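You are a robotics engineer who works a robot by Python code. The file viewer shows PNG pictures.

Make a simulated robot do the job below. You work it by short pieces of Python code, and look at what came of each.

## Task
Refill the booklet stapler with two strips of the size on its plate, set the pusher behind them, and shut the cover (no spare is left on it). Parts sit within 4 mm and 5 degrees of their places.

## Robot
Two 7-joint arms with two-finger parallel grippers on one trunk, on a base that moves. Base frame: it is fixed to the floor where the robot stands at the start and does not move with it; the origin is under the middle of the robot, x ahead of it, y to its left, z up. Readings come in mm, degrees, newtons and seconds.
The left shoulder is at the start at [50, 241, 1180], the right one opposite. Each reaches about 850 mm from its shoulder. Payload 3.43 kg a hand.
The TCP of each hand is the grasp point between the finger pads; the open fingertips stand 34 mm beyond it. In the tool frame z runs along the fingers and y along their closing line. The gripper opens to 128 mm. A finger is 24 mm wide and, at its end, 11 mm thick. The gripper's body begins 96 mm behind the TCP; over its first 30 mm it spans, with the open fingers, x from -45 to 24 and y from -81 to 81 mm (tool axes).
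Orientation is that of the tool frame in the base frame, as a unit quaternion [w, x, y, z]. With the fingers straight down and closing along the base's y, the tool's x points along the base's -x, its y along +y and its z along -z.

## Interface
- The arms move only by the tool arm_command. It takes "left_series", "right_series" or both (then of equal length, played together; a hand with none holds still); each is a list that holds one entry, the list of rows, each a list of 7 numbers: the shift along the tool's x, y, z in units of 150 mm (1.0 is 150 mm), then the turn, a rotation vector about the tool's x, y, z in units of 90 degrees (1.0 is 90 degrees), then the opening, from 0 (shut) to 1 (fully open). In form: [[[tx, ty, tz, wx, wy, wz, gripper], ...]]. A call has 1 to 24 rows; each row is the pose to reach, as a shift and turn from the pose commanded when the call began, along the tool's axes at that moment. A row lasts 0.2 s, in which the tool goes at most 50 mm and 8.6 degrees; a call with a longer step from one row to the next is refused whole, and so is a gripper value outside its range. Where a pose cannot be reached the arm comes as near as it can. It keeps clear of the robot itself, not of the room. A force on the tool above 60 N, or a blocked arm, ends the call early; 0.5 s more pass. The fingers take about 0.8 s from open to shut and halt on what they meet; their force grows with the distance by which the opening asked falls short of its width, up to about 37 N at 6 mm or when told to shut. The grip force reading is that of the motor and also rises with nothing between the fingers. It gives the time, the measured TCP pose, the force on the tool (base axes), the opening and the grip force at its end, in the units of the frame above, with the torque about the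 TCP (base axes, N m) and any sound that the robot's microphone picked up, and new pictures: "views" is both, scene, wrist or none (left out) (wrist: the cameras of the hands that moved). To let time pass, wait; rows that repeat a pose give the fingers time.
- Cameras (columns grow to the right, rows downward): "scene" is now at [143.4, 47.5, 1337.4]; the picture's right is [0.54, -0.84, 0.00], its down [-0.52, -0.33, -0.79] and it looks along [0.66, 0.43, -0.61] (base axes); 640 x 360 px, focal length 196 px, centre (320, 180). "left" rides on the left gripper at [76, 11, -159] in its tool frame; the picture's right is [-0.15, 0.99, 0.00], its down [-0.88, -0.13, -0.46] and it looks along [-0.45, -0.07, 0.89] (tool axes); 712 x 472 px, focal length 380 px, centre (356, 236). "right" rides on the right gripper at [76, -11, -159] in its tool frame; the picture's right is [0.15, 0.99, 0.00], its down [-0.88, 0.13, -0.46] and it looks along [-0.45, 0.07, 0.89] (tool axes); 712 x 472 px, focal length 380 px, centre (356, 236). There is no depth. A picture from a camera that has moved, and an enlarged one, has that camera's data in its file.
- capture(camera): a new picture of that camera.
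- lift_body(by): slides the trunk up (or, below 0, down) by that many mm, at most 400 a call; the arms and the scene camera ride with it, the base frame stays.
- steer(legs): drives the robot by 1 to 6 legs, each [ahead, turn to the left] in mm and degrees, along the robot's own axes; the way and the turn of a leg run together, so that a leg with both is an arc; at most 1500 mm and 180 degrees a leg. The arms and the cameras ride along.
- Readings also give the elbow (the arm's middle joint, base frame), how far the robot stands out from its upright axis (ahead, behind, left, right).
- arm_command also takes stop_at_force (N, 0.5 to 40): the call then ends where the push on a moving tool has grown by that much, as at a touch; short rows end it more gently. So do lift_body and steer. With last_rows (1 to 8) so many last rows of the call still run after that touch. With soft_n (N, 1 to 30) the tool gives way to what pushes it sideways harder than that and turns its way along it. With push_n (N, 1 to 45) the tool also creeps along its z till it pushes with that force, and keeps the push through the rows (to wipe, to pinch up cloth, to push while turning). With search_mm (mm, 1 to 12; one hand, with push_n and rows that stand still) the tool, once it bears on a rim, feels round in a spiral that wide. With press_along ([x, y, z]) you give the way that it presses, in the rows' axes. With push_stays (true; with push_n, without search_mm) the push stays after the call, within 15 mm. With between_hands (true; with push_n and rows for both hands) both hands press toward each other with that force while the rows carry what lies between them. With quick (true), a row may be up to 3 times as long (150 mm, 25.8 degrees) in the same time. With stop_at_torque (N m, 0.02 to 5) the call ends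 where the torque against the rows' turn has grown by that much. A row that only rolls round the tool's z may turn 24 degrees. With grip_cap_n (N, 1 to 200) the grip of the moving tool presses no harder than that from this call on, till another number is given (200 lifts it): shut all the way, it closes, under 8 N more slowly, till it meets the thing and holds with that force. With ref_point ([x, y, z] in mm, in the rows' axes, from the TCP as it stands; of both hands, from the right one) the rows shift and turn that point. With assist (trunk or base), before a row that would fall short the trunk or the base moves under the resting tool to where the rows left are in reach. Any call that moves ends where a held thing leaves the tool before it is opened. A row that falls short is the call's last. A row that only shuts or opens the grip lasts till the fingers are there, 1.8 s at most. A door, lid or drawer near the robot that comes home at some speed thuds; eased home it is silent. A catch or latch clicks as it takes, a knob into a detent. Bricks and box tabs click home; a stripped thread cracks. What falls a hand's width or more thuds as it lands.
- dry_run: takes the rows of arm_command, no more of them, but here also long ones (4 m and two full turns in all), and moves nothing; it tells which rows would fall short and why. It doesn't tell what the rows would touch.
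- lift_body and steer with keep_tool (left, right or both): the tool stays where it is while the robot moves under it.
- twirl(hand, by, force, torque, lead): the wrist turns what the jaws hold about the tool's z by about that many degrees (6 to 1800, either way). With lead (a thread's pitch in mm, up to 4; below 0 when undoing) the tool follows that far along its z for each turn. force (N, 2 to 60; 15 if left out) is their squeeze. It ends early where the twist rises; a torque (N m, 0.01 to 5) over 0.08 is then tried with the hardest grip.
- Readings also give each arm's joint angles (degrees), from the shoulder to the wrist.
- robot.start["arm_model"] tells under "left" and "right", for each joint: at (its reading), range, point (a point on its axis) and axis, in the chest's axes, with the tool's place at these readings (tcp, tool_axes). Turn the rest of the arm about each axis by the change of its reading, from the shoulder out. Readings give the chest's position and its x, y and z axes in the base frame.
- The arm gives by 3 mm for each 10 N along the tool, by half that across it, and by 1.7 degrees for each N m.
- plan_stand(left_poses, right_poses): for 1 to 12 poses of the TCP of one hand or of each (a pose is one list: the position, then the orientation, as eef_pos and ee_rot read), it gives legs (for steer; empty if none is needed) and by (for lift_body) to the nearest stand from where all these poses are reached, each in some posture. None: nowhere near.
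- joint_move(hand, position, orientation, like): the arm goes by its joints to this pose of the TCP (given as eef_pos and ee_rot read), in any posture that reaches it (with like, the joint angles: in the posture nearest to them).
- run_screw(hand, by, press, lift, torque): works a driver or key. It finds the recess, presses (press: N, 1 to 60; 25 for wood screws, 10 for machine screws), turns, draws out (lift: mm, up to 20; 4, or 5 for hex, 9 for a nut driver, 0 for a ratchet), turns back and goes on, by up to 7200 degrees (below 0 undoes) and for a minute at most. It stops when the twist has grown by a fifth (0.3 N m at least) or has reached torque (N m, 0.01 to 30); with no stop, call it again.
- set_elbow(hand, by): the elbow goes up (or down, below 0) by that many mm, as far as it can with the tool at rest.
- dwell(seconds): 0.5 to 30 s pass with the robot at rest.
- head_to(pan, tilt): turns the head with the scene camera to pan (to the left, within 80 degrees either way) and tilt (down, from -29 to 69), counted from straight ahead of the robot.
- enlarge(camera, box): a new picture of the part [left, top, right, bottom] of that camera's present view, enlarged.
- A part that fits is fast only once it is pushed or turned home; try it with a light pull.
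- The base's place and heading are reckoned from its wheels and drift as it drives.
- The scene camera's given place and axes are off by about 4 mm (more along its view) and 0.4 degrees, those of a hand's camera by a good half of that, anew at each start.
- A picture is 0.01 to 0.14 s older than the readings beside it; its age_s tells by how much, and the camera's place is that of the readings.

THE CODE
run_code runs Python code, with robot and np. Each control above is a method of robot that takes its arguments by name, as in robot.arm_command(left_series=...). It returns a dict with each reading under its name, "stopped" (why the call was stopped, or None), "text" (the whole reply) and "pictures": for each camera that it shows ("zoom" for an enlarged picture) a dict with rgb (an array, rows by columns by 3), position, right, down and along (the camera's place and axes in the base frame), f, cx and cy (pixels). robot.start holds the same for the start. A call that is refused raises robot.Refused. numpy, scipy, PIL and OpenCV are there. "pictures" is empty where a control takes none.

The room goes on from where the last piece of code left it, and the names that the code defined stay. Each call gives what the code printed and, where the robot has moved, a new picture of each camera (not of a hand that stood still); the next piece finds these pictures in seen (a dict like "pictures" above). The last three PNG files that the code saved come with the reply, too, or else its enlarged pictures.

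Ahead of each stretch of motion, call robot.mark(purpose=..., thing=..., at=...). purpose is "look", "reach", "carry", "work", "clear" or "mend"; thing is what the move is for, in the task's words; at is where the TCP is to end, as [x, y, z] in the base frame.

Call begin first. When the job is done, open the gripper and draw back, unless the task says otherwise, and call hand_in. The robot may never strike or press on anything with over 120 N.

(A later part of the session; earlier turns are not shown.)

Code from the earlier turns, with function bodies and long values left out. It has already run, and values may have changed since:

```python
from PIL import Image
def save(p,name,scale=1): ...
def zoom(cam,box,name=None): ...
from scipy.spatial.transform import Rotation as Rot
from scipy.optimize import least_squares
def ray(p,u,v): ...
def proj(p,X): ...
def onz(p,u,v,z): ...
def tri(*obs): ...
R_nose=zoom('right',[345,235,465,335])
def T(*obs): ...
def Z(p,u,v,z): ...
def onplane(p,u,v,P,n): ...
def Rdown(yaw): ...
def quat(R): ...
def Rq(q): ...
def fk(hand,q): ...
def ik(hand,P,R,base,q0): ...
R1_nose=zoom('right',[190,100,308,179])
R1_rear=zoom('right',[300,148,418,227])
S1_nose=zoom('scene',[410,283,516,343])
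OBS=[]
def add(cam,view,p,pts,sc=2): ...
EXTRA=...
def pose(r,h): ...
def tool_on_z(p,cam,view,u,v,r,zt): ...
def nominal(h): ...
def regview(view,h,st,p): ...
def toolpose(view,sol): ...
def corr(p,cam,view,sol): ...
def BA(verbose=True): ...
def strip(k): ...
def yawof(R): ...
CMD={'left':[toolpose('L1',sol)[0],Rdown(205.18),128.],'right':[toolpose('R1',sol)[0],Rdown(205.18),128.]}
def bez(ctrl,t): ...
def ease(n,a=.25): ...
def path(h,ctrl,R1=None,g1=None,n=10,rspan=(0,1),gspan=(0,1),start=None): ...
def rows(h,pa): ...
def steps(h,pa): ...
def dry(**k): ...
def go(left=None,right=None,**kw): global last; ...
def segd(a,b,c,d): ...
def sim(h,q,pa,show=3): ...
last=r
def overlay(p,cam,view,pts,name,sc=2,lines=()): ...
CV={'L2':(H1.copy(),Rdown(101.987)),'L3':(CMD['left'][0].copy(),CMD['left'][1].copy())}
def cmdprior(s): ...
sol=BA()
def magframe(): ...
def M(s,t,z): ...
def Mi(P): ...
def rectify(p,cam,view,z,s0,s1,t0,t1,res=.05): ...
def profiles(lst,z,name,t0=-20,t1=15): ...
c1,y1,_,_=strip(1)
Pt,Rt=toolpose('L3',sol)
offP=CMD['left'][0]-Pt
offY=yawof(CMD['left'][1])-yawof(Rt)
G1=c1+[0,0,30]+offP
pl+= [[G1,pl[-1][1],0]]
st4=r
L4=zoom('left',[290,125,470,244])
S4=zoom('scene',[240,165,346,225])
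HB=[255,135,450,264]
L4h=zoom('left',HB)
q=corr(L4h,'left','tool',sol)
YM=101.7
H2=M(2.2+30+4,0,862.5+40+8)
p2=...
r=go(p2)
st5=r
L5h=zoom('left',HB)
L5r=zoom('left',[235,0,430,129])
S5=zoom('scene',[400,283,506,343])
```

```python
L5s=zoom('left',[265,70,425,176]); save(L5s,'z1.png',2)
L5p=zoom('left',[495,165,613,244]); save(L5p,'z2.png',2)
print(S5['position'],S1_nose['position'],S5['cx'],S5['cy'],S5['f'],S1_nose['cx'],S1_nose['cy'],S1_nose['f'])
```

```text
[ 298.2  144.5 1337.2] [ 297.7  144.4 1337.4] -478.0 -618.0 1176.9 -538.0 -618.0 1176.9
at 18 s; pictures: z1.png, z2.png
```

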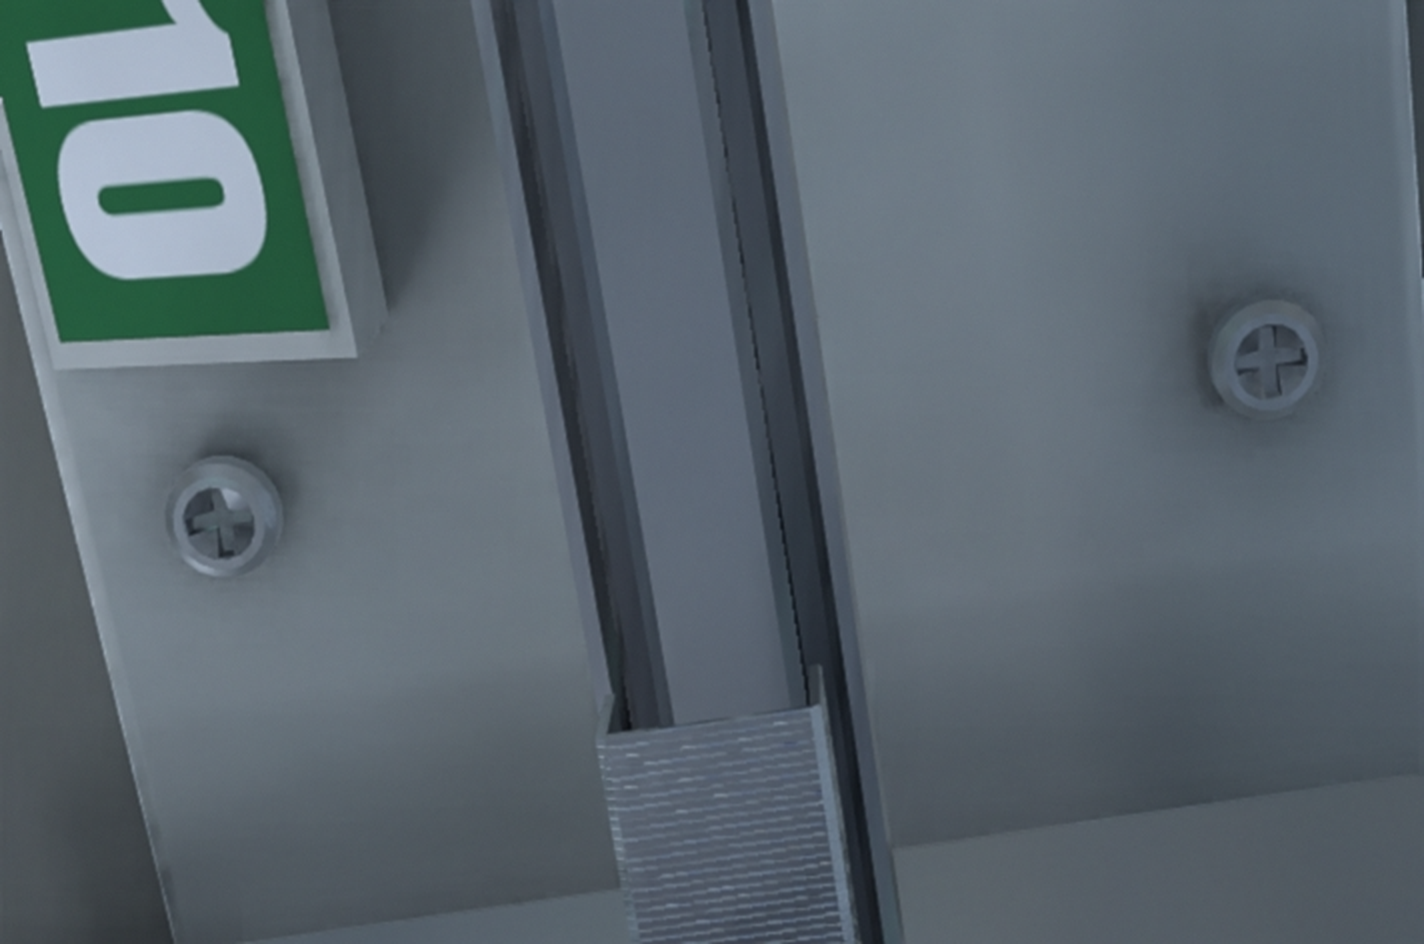

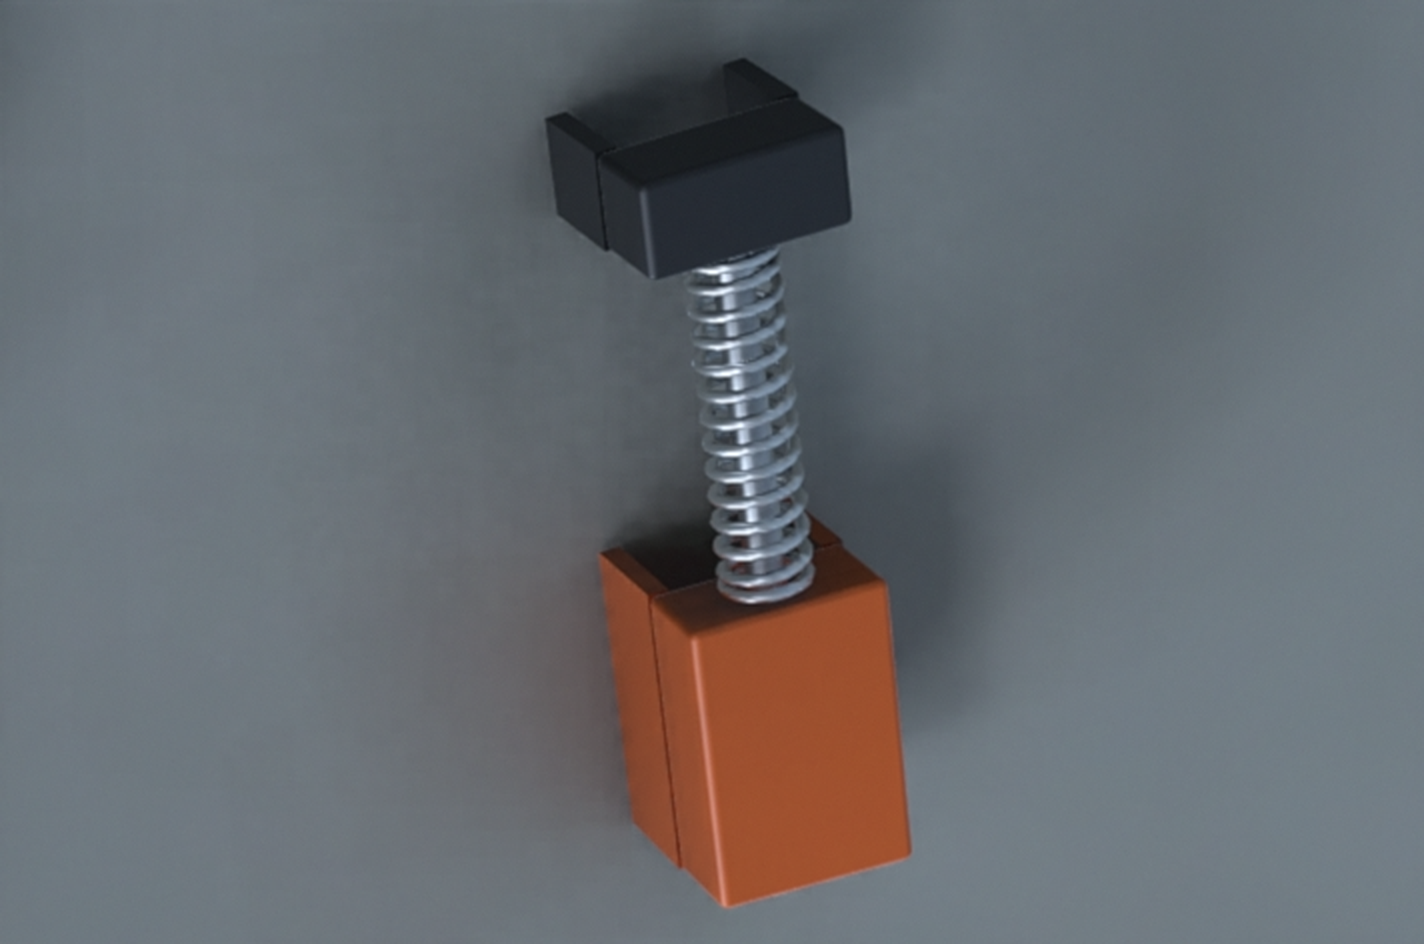

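```python
add('left','L5',L5s,{'scrFN':(219,524),'scrFF':(1271,362),'plFL':(54,369),'plFU':(356,358)})
add('left','L5',L5p,{'pbRNb':(545,119),'pbFNb':(558,215),'pbRF':(843,126),'poRNb':(598,554),'poFNb':(633,823),'poRN':(694,637),'poFN':(726,908),'poRF':(887,583),'poFF':(912,854)})
add('left','L5',L5h,{'h5RN':(567,129),'h5RF':(745,104),'h5FN':(696,880),'h5RNb':(571,96)})
add('scene','S1',S5,{'h5RN':(545,240),'h5RF':(571,184),'h5FN':(937,538),'h5RNb':(524,260)})
CV['L5']=(CMD['left'][0].copy(),CMD['left'][1].copy())
def cmdprior(s):
    out=[]
    for v,(P,R) in CV.items():
        if v in s['view']:
            Pv,Rv=toolpose(v,s); out+=list((Pv-P)/.8)+list(np.degrees(Rot.from_matrix(Rv@R.T).as_rotvec())/.25)
    return np.array(out)
EXTRA[-1]=cmdprior
OBS[:]=[o for o in OBS if o[0]!='cheekN']
EXTRA.append(lambda s:np.r_[s['X']['scrFF'][2]-s['X']['scrFN'][2],s['X']['noseF'][2]-s['X']['noseN'][2]]/.15)
sol=BA(); X=sol['X']; O,ex,ey=magframe(); print(O,np.degrees(np.arctan2(ex[1],ex[0])))
for n in('noseN','noseF','cheekF','postFF','postRF','postRN','pin','scrRN','scrRF','scrFN','scrFF','h5RN','h5RF','h5FN','h5RNb'): print(n,Mi(X[n]))
for n in X:
    if n[:2] in('pb','po') and n[:3]!='pos': print(n,X[n])
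P,R=toolpose('L5',sol); print('tool',Mi(P),yawof(R),R[:,2]*57.3)
for n in('h5RN','h5RF','h5FN','h5RNb'): print(n,R.T@(X[n]-P))
profiles([(L5r,'left','L5',115,125),(L5r,'left','L5',95,105),(L5r,'left','L5',77,85),(L5s,'left','L5',64,70),(R1_nose,'right','R1',25,45),(R1_rear,'right','R1',130,160),(R_nose,'right','R0',25,45),(S1_nose,'scene','S1',25,45)],855,'z1.png',-15,15)
```

```text
rms px 0.3469887224800178 []
{'scene': array([ 2.23,  1.79, -3.27,  0.19,  0.07, -0.19]), 'left': array([ 1.46, -1.41, -0.67,  0.11, -0.03, -0.04]), 'right': array([-0.53,  0.02, -1.05, -0.02,  0.01,  0.2 ])} [ 0.32 -1.95  0.11  0.21]
{'L0': array([ 0.08, -0.16,  0.32, -0.03,  0.01, -0.  ]), 'L1': array([-0.05,  0.  , -0.33,  0.  ,  0.02, -0.02]), 'L2': array([ 0.06, -0.78,  0.37, -0.05, -0.01,  0.03]), 'L3': array([-0.16,  0.25, -0.46,  0.02, -0.01, -0.07]), 'L5': array([-0.05, -0.2 , -0.18,  0.01, -0.01,  0.03]), 'R0': array([-0.03,  0.25, -0.05,  0.05, -0.  ,  0.01]), 'R1': array([ 0.02,  0.24,  0.27, -0.03, -0.01, -0.02]), 'S0': array([-0.11, -0.26, -0.06,  0.  ,  0.  , -0.  ]), 'S1': array([ 0.05,  0.05,  0.01,  0.01, -0.04,  0.01])}
[633.82  79.8  862.64] 101.77918225044084
noseN [ -0.05  -8.34 862.63]
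noseF [  0.05   8.34 862.66]
cheekF [ 13.66   8.53 862.06]
postFF [180.19   6.49 859.97]
postRF [183.64   6.57 859.99]
postRN [183.68  -6.57 859.86]
pin [219.79 -21.27 866.88]
scrRN [233.64 -42.05 795.13]
scrRF [233.57  41.9  795.14]
scrFN [ 66.91 -42.2  794.85]
scrFF [ 66.87  41.94 794.85]
h5RN [ 66.16  -6.23 878.15]
h5RF [ 66.29   6.33 878.91]
h5FN [  5.87  -6.61 879.08]
h5RNb [ 66.34  -6.43 869.38]
pbFNb [775.99 102.48 779.6 ]
pbRF [785.82 113.27 792.03]
pbRNb [773.31 108.99 779.56]
poFF [806.14  62.72 792.31]
poFN [794.65  57.91 792.35]
poFNb [793.98  57.94 779.39]
poRF [798.23  82.49 792.19]
poRN [786.55  77.91 792.29]
poRNb [785.61  78.36 779.5 ]
tool [ 36.18   0.   910.55] 101.59284674402575 [ -0.23   0.09 -57.3 ]
h5RN [29.88 -6.22 32.5 ]
h5RF [30.05  6.34 31.69]
h5FN [-30.41  -6.41  31.43]
h5RNb [30.04 -6.39 41.27]
L5 cam [ 113.48   13.79 1069.94] tan 0.06416163110211087
L5 cam [ 113.48   13.79 1069.94] tan 0.06416163110211087
L5 cam [ 113.48   13.79 1069.94] tan 0.06416163110211087
L5 cam [ 113.48   13.79 1069.94] tan 0.06416163110211087
R1 cam [ 125.3  -157.85 1299.33] tan -0.3552617805301362
R1 cam [ 125.3  -157.85 1299.33] tan -0.3552617805301362
R0 cam [  -5.01 -347.07 1299.5 ] tan -0.7808210428813482
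S1 cam [ 127.69 -316.73 1338.01] tan -0.6557537972466285
at 18 s; pictures: z1.png
```

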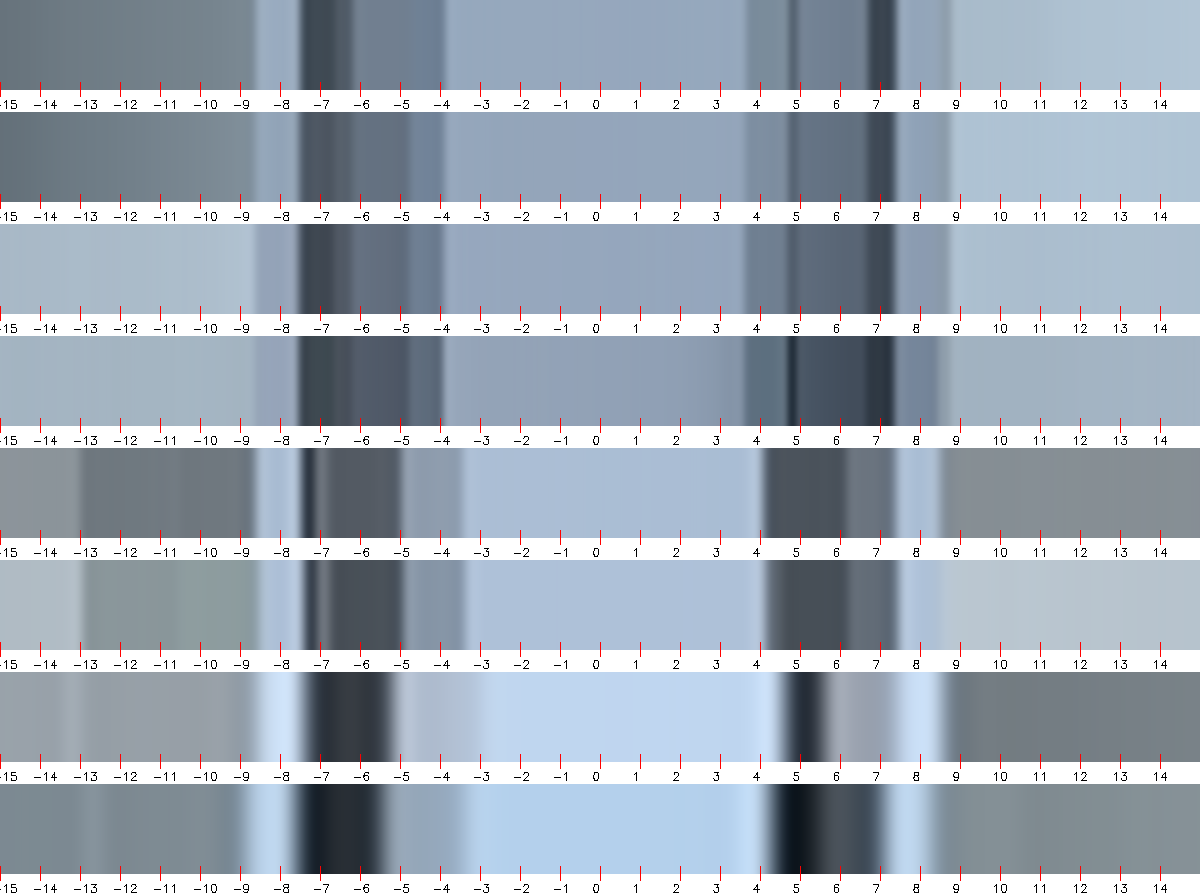

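```python
def rel(h,ds=0,dt=0,dz=0,dyaw=0,g=None,n=5,start=None):
    s0=start or CMD[h]
    return path(h,[s0[0]+ex*ds+ey*dt+[0,0,dz]],Rot.from_euler('z',dyaw,degrees=True).as_matrix()@s0[1],g,n=n,start=s0)
r=go(rel('left',-1.0,0.1,-13,0.25,n=9),stop_at_force=2.0); st6=r
L6h=zoom('left',HB); regview('L6','left',st6,L6h); save(L6h,'z1.png',2)
L6s=zoom('left',[265,70,425,176]); save(L6s,'z2.png',2)
L6r=zoom('left',[235,0,430,129])
S6=zoom('scene',[400,283,506,343]); save(S6,'z3.png',2)
```

```text
left cmd [626.57 114.22 897.5 ] read [626.9 114.7 897.9] d [0.33 0.48 0.4 ] drot [0.14 0.18 0.14] F [-0.1, 0.5, 0.0] T [-0.02, 0.03, -0.04] w 12.4 gf 7.9 elbow [433.0, 342.1, 1151.5] q [85.0, -9.5, -92.7, 69.0, 86.1, -86.7, -24.3]
stopped None chest [188.7, 40.5, 1181.2] clock 19.6 {"left joints allow a turn about the tool's z of": [140.0, -200.0]}
at 20 s; pictures: scene, left, z1.png, z2.png, z3.png
```

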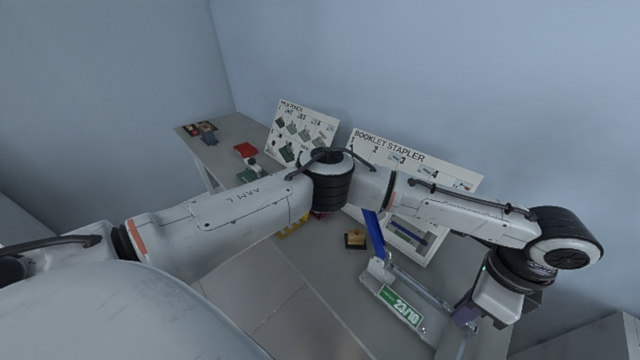

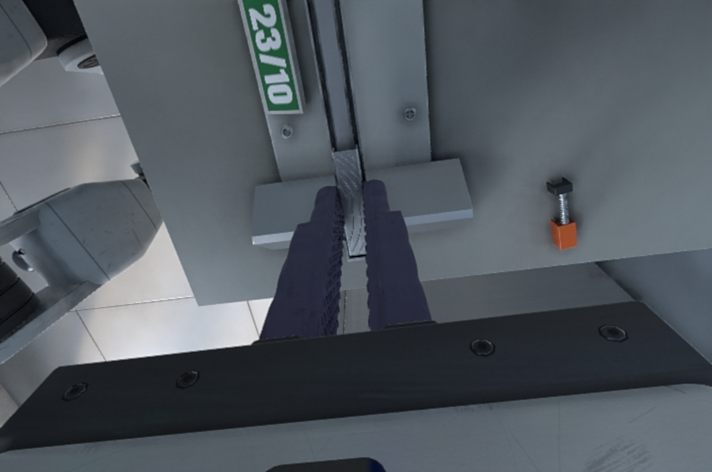

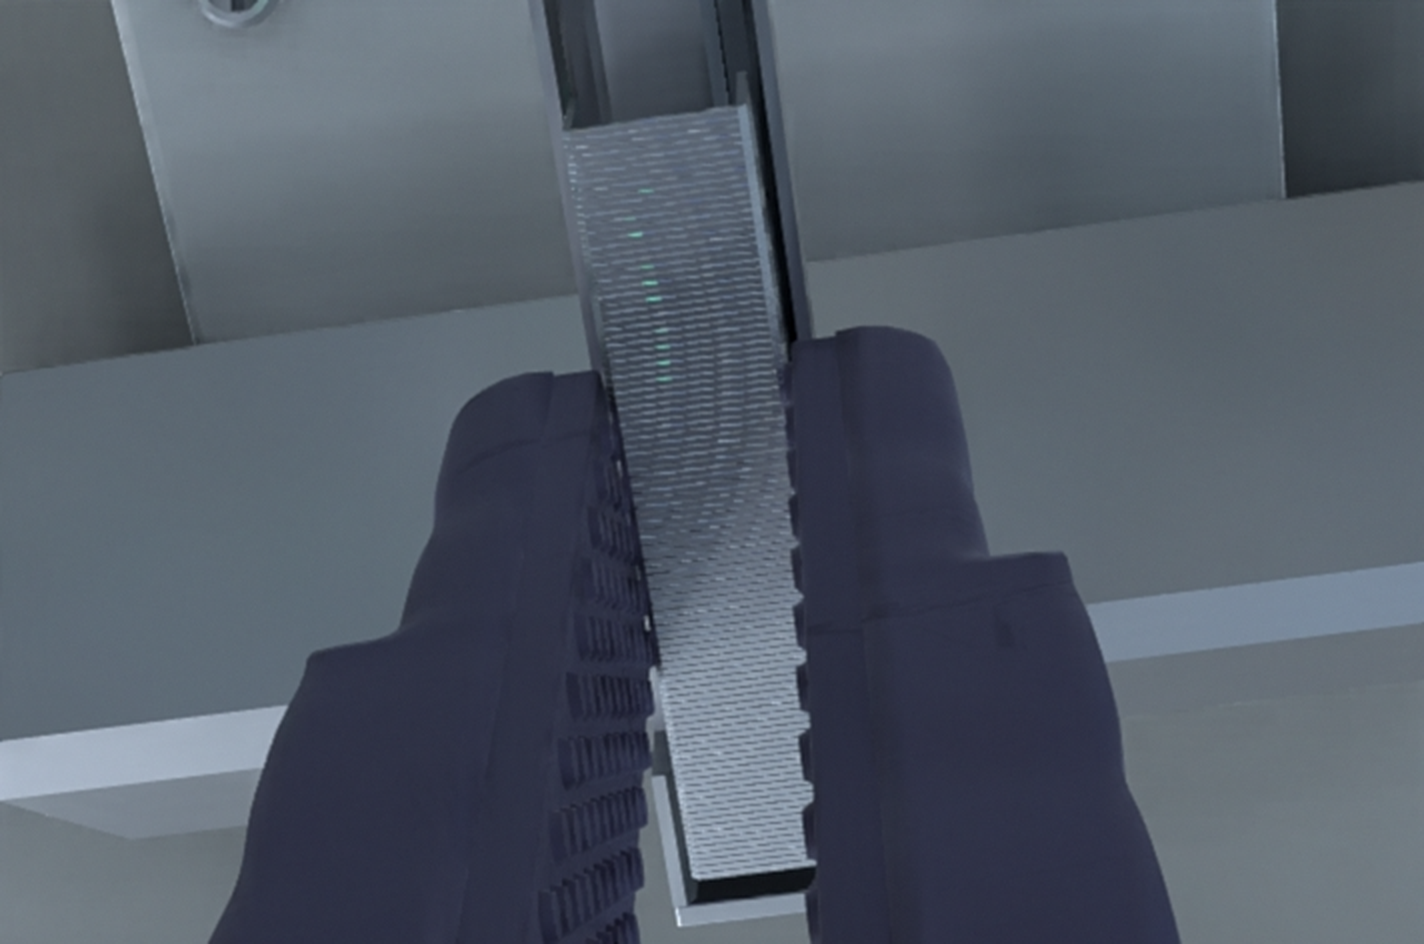

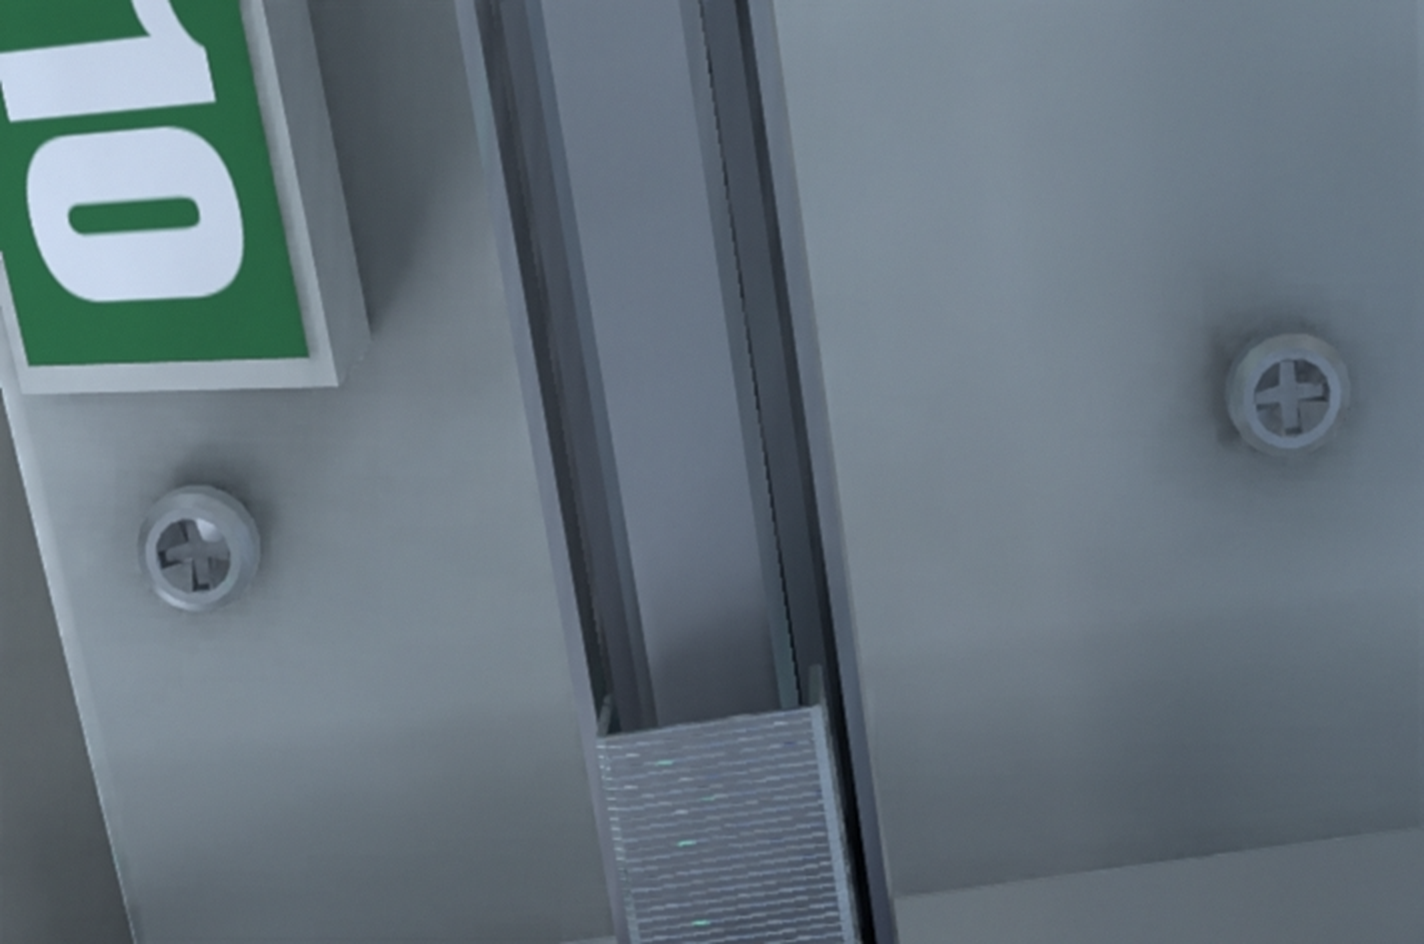

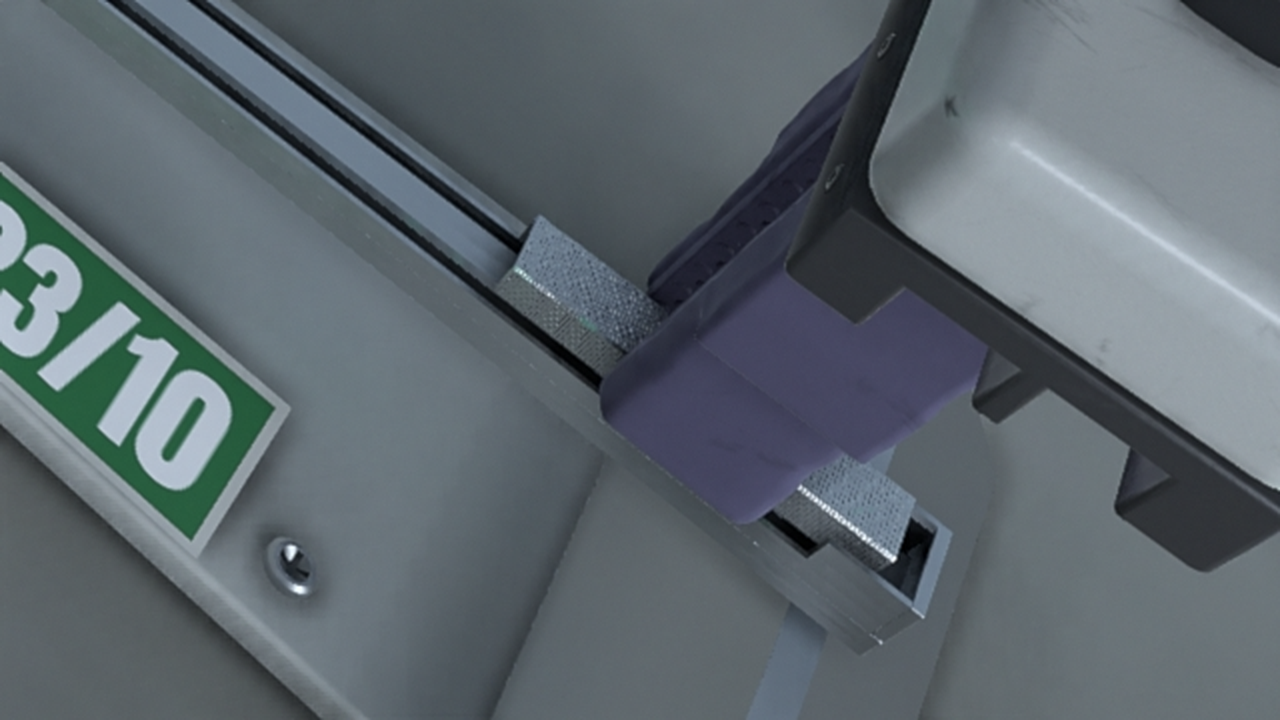

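```python
add('left','L6',L6s,{'scrFN':(194,557),'scrFF':(1292,397),'plFL':(23,394),'plFU':(338,387)})
add('left','L6',L6h,{'noseN':(677,925),'h6RN':(567,129),'h6RF':(745,104),'h6FN':(696,880),'h6RNb':(571,96)})
add('scene','S6',S6,{'h6RN':(513,268),'h6RF':(539,214),'h6FN':(896,562),'h6RNb':(493,290),'scrFN':(293,565),'plFU':(291,408),'plFL':(198,556),'noseF':(951,531),'noseN':(923,616)})
CV['L6']=(CMD['left'][0].copy(),CMD['left'][1].copy())
sol=BA(); X=sol['X']; O,ex,ey=magframe()
for n in('noseN','noseF','h6RN','h6RF','h6FN','h6RNb'): print(n,Mi(X[n]))
P,R=toolpose('L6',sol); print('tool',Mi(P),yawof(R),R[:,2]*57.3,'cmd',Mi(CMD['left'][0]))
for n in('h6RN','h6RF','h6FN','h6RNb'): print(n,R.T@(X[n]-P))
q=corr(L6h,'left','L6',sol); print('front wall inner',Mi(Z(q,750,897,X['noseN'][2])),Mi(Z(q,750,916,X['noseN'][2])))
profiles([(L6r,'left','L6',115,122),(L6r,'left','L6',95,105),(L6r,'left','L6',77,85),(L6s,'left','L6',66,70)],855,'z1.png',-15,15)
```

```text
rms px 0.3417005299851798 []
{'scene': array([ 2.32,  1.73, -3.37,  0.2 ,  0.08, -0.21]), 'left': array([ 1.48, -1.39, -0.71,  0.12, -0.03, -0.05]), 'right': array([-0.48, -0.06, -1.06, -0.04, -0.  ,  0.18])} [ 0.41 -1.98  0.09  0.21]
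{'L0': array([ 0.09, -0.18,  0.31, -0.02,  0.01, -0.01]), 'L1': array([-0.04, -0.02, -0.37,  0.01,  0.02, -0.02]), 'L2': array([ 0.1 , -0.76,  0.35, -0.05, -0.01,  0.03]), 'L3': array([-0.14,  0.29, -0.52,  0.02, -0.01, -0.07]), 'L5': array([ 0.16, -0.26, -0.23, -0.  , -0.02,  0.03]), 'L6': array([-0.39, -0.25,  0.1 ,  0.  ,  0.02,  0.01]), 'R0': array([-0.03,  0.26, -0.08,  0.04, -0.  ,  0.02]), 'R1': array([-0.02,  0.14,  0.26, -0.02, -0.01, -0.01]), 'S0': array([-0.13, -0.24, -0.08,  0.  ,  0.02, -0.  ]), 'S1': array([ 0.03,  0.02, -0.09,  0.01, -0.02,  0.01]), 'S6': array([ 0.05,  0.01,  0.13,  0.01, -0.02, -0.  ])}
noseN [ -0.04  -8.37 863.  ]
noseF [  0.04   8.37 863.01]
h6RN [ 66.57  -6.03 866.65]
h6RF [ 66.7    6.46 867.06]
h6FN [  6.21  -5.89 867.01]
h6RNb [ 66.56  -6.29 857.22]
tool [ 36.33   0.36 898.01] 102.04927223248288 [ -0.19   0.12 -57.3 ] cmd [ 35.17  -0.02 897.5 ]
h6RN [30.19 -6.13 31.46]
h6RF [30.24  6.36 31.02]
h6FN [-30.17  -6.34  30.93]
h6RNb [30.16 -6.37 40.9 ]
front wall inner [  1.78  -2.2  863.  ] [  0.02  -2.44 863.  ]
L6 cam [ 113.68   13.36 1057.49] tan 0.06598812235699553
L6 cam [ 113.68   13.36 1057.49] tan 0.06598812235699553
L6 cam [ 113.68   13.36 1057.49] tan 0.06598812235699553
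L6 cam [ 113.68   13.36 1057.49] tan 0.06598812235699553
at 20 s; pictures: z1.png
```

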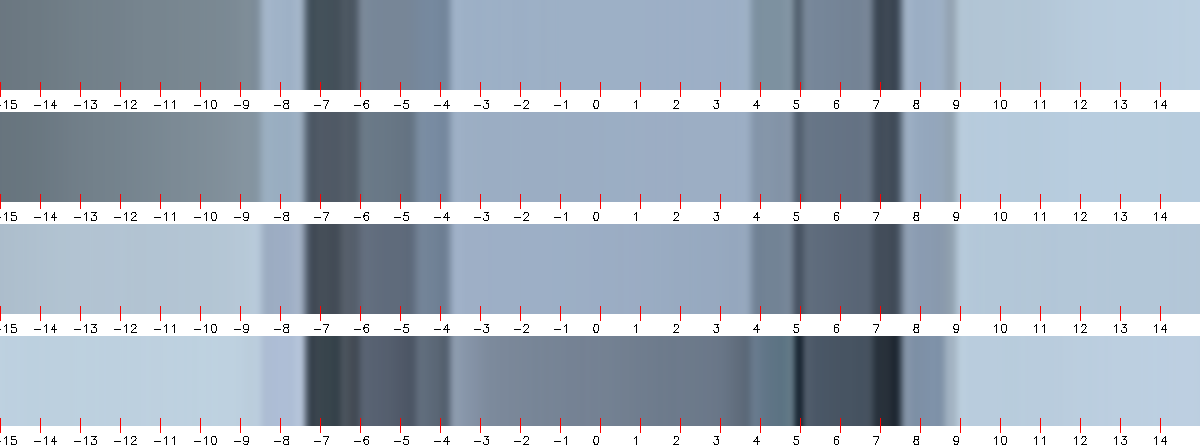

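```python
pa=rel('left',-1.5,-0.15,-8.0,-0.12,n=6)
pa+=rel('left',-3.0,0,0,n=5,start=pa[-1])
r=go(pa,stop_at_force=2.5); st7=r
L7h=zoom('left',HB); regview('L7','left',st7,L7h); save(L7h,'z1.png',2)
L7s=zoom('left',[265,70,425,176]); save(L7s,'z2.png',1)
S7=zoom('scene',[400,283,506,343]); save(S7,'z3.png',2)
```

```text
left cmd [627.33 109.78 889.5 ] read [626.6 114.  889.1] d [-0.73  4.22 -0.4 ] drot [0.07 0.09 0.26] F [-1.2, -0.7, 0.2] T [-0.02, -0.03, -0.01] w 12.4 gf 8.1 elbow [436.6, 342.4, 1148.5] q [84.1, -9.9, -93.1, 68.5, 85.5, -86.0, -24.3]
stopped stopped in row 8 (left hand): the force on the tool changed by as much as was asked; the commanded pose now lies on the row's line, as far along as the tool got chest [188.8, 40.5, 1181.2] clock 21.7 {"left joints allow a turn about the tool's z of": [140.0, -200.0], 'stopped in row 8 (left hand)': "the force on the tool changed by as much as was asked; the commanded pose now lies on the row's line, as far along as the tool got"}
at 22 s; pictures: scene, left, z1.png, z2.png, z3.png
```

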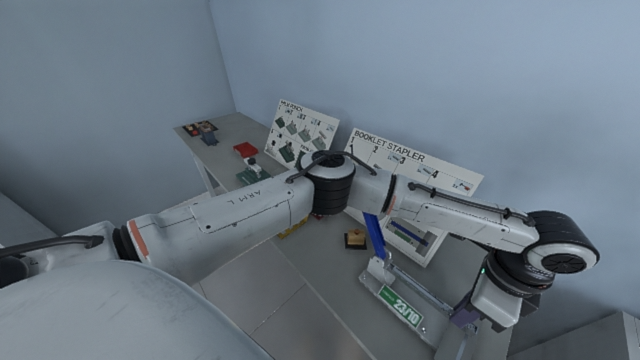

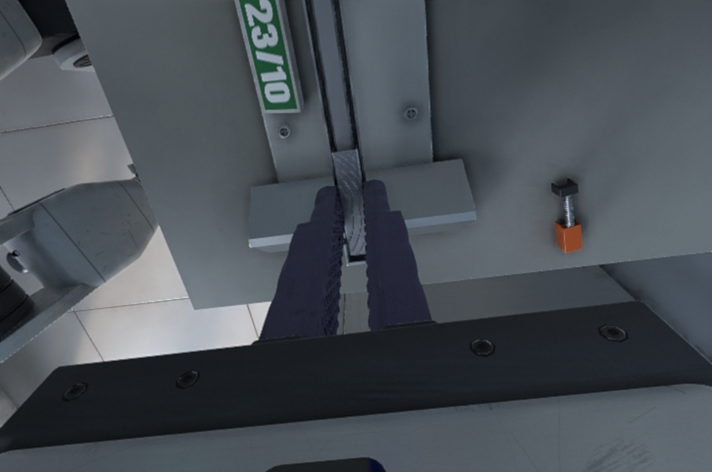

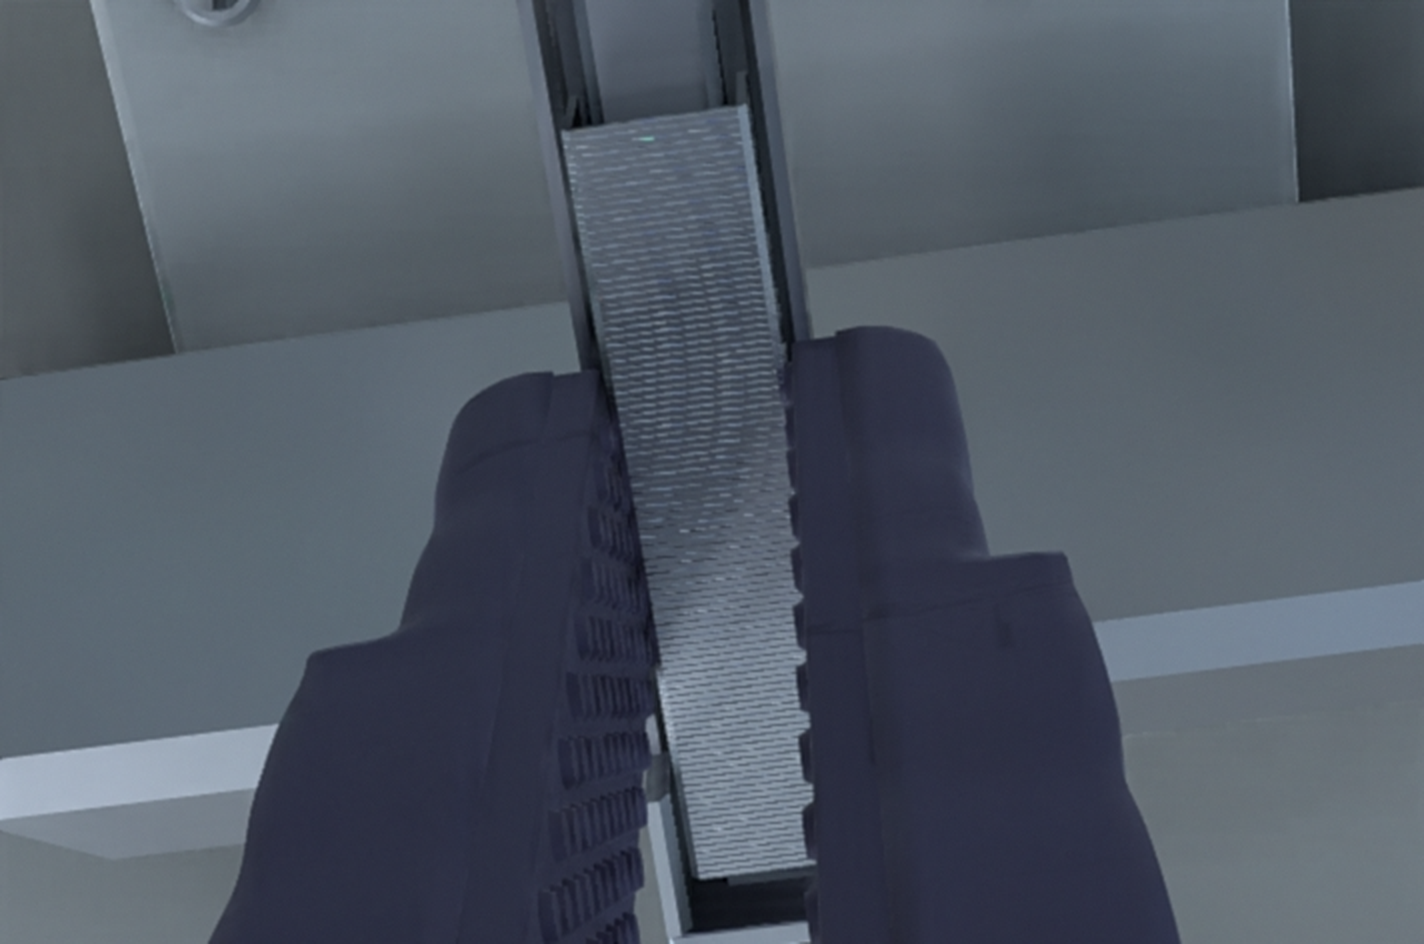

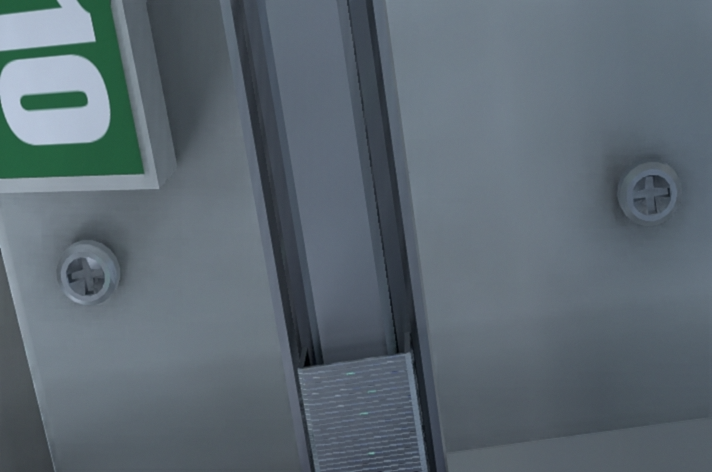

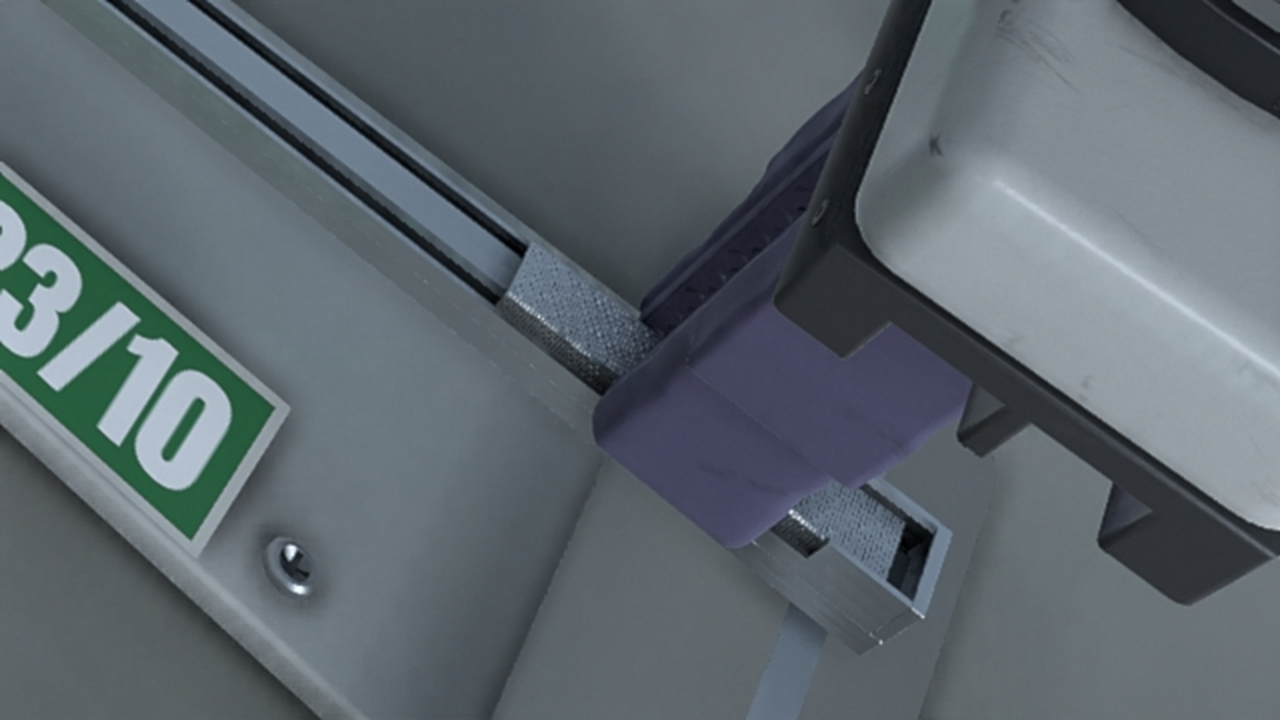

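```python
def locate(view,cam,obs,prior=True):
    """fit only this view's pose to known points; obs=[(pic,{name:(u,v)},scale)]"""
    def f(w):
        sol['view'][view]=w; r=[w/([.6,.6,.6,.1,.1,.1])]
        for p,d,sc in obs:
            r.append(((proj(corr(p,cam,view,sol),[sol['X'][n] for n in d])-np.array(list(d.values()))/sc)/.6).ravel())
        return np.concatenate(r)
    s=least_squares(f,np.zeros(6)); sol['view'][view]=s.x
    print(view,s.x,'res',(s.fun[6:]*.6).round(1))
    if cam!='scene':
        P,R=toolpose(view,sol); print('tool',Mi(P),'yaw',round(yawof(R),2),'tilt s,t',round(57.3*R[:,2]@ex,2),round(57.3*R[:,2]@ey,2),'cmd',Mi(CMD[cam][0]),round(yawof(CMD[cam][1]),2)); return P,R
P,R=locate('L7','left',[(L7s,{'scrFN':(86.5,276),'scrFF':(652,195),'plFU':(160,188.5)},1)])
hs={n:toolpose('L6',sol)[1].T@(X['h6'+n]-toolpose('L6',sol)[0]) for n in('RN','RF','FN','RNb')}
for n in hs: print(n,Mi(P+R@hs[n]))
qs_=corr(S7,'scene','S6',sol); q=corr(L7h,'left','L7',sol)
print(Mi(T((qs_,532,240),(q,745,104))[0]))
print('rail end',Mi(Z(q,770,880,856.4)))
L7f=zoom('left',[295,205,413,284]); im=L7f['rgb'].astype(float); Image.fromarray(np.clip(255*(im/160)**.8,0,255).astype(np.uint8)).resize((1424,944),Image.LANCZOS).save('z2.png')
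profiles([(L7s,'left','L7',85,95),(L7s,'left','L7',66,70),(L7s,'left','L7',55,62)],855.3,'z1.png',-15,15)
```

```text
L7 [ 0.03  0.13  0.98  0.03 -0.    0.06] res [-0.2  0.2  0.5 -0.2 -0.3  0.1]
tool [ 34.63   0.21 890.45] yaw 102.13 tilt s,t 0.09 -0.12 cmd [ 30.67  -0.17 889.5 ] 101.83
RN [ 64.82  -6.2  859.04]
RF [ 64.97   6.28 859.46]
FN [  4.47  -5.98 859.49]
RNb [ 64.81  -6.46 849.61]
[ 64.94   6.28 859.37]
rail end [  1.91  -0.4  856.4 ]
L7 cam [ 112.21   12.98 1049.84] tan 0.06672298912741007
L7 cam [ 112.21   12.98 1049.84] tan 0.06672298912741007
L7 cam [ 112.21   12.98 1049.84] tan 0.06672298912741007
at 22 s; pictures: z2.png, z1.png
```

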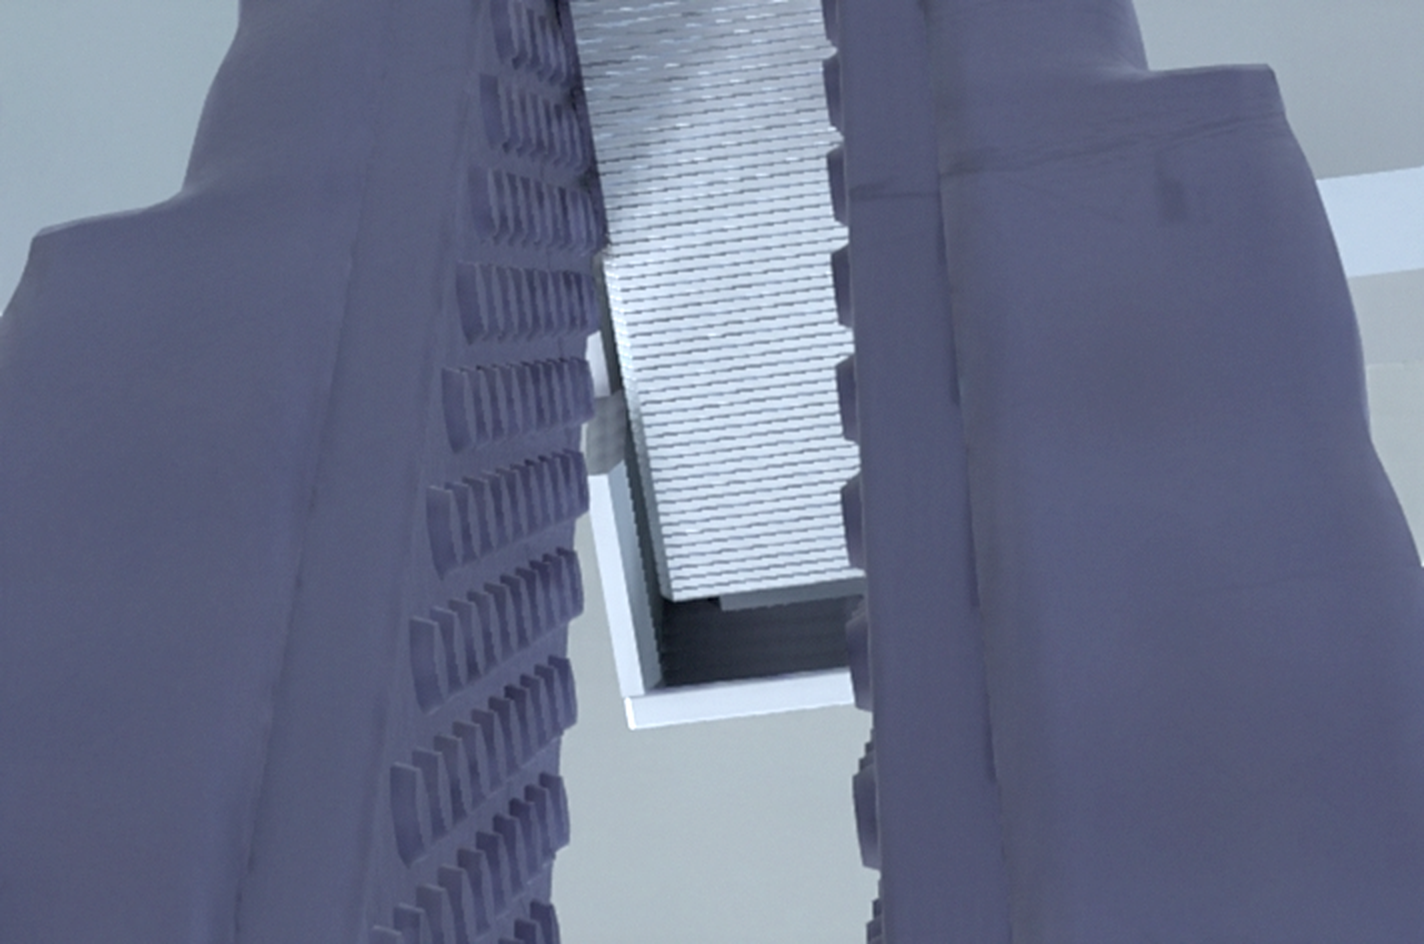

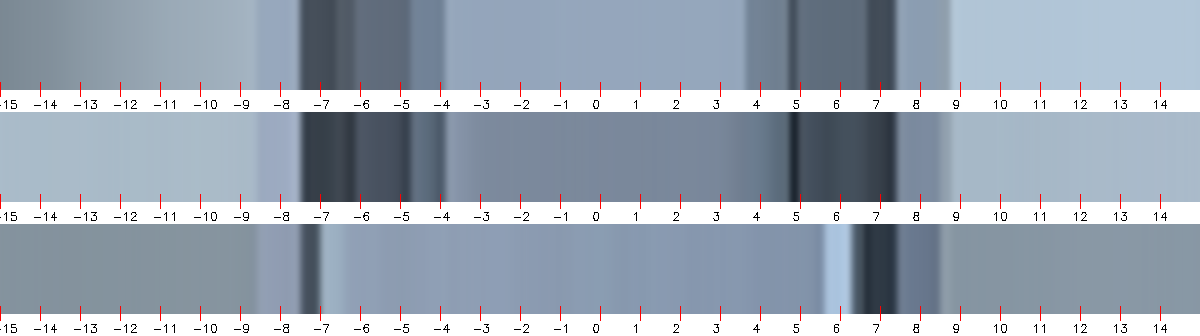

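```python
CMD['left'][0]=M(33.5,-0.17,889.5)
r=go(rel('left',-2.8,-0.15,-0.3,-0.25,n=4),stop_at_force=6); st8=r
L8h=zoom('left',HB); regview('L8','left',st8,L8h); save(L8h,'z1.png',2)
L8s=zoom('left',[265,70,425,176]); save(L8s,'z2.png',1)
S8=zoom('scene',[400,283,506,343]); save(S8,'z3.png',2)
```

```text
left cmd [627.18 109.78 889.2 ] read [626.5 112.7 891.3] d [-0.68  2.92  2.1 ] drot [0.07 0.09 0.03] F [1.5, -0.3, 0.5] T [-0.05, 0.02, -0.04] w 12.4 gf 7.7 elbow [435.7, 340.6, 1149.9] q [84.1, -10.1, -93.1, 68.3, 85.5, -86.1, -24.8]
stopped stopped in row 4 (left hand): the force on the tool changed by as much as was asked; the commanded pose now lies on the row's line, as far along as the tool got chest [188.8, 40.5, 1181.2] clock 23.0 {"left joints allow a turn about the tool's z of": [140.0, -200.0], 'stopped in row 4 (left hand)': "the force on the tool changed by as much as was asked; the commanded pose now lies on the row's line, as far along as the tool got"}
at 23 s; pictures: scene, z1.png, z2.png, z3.png
```

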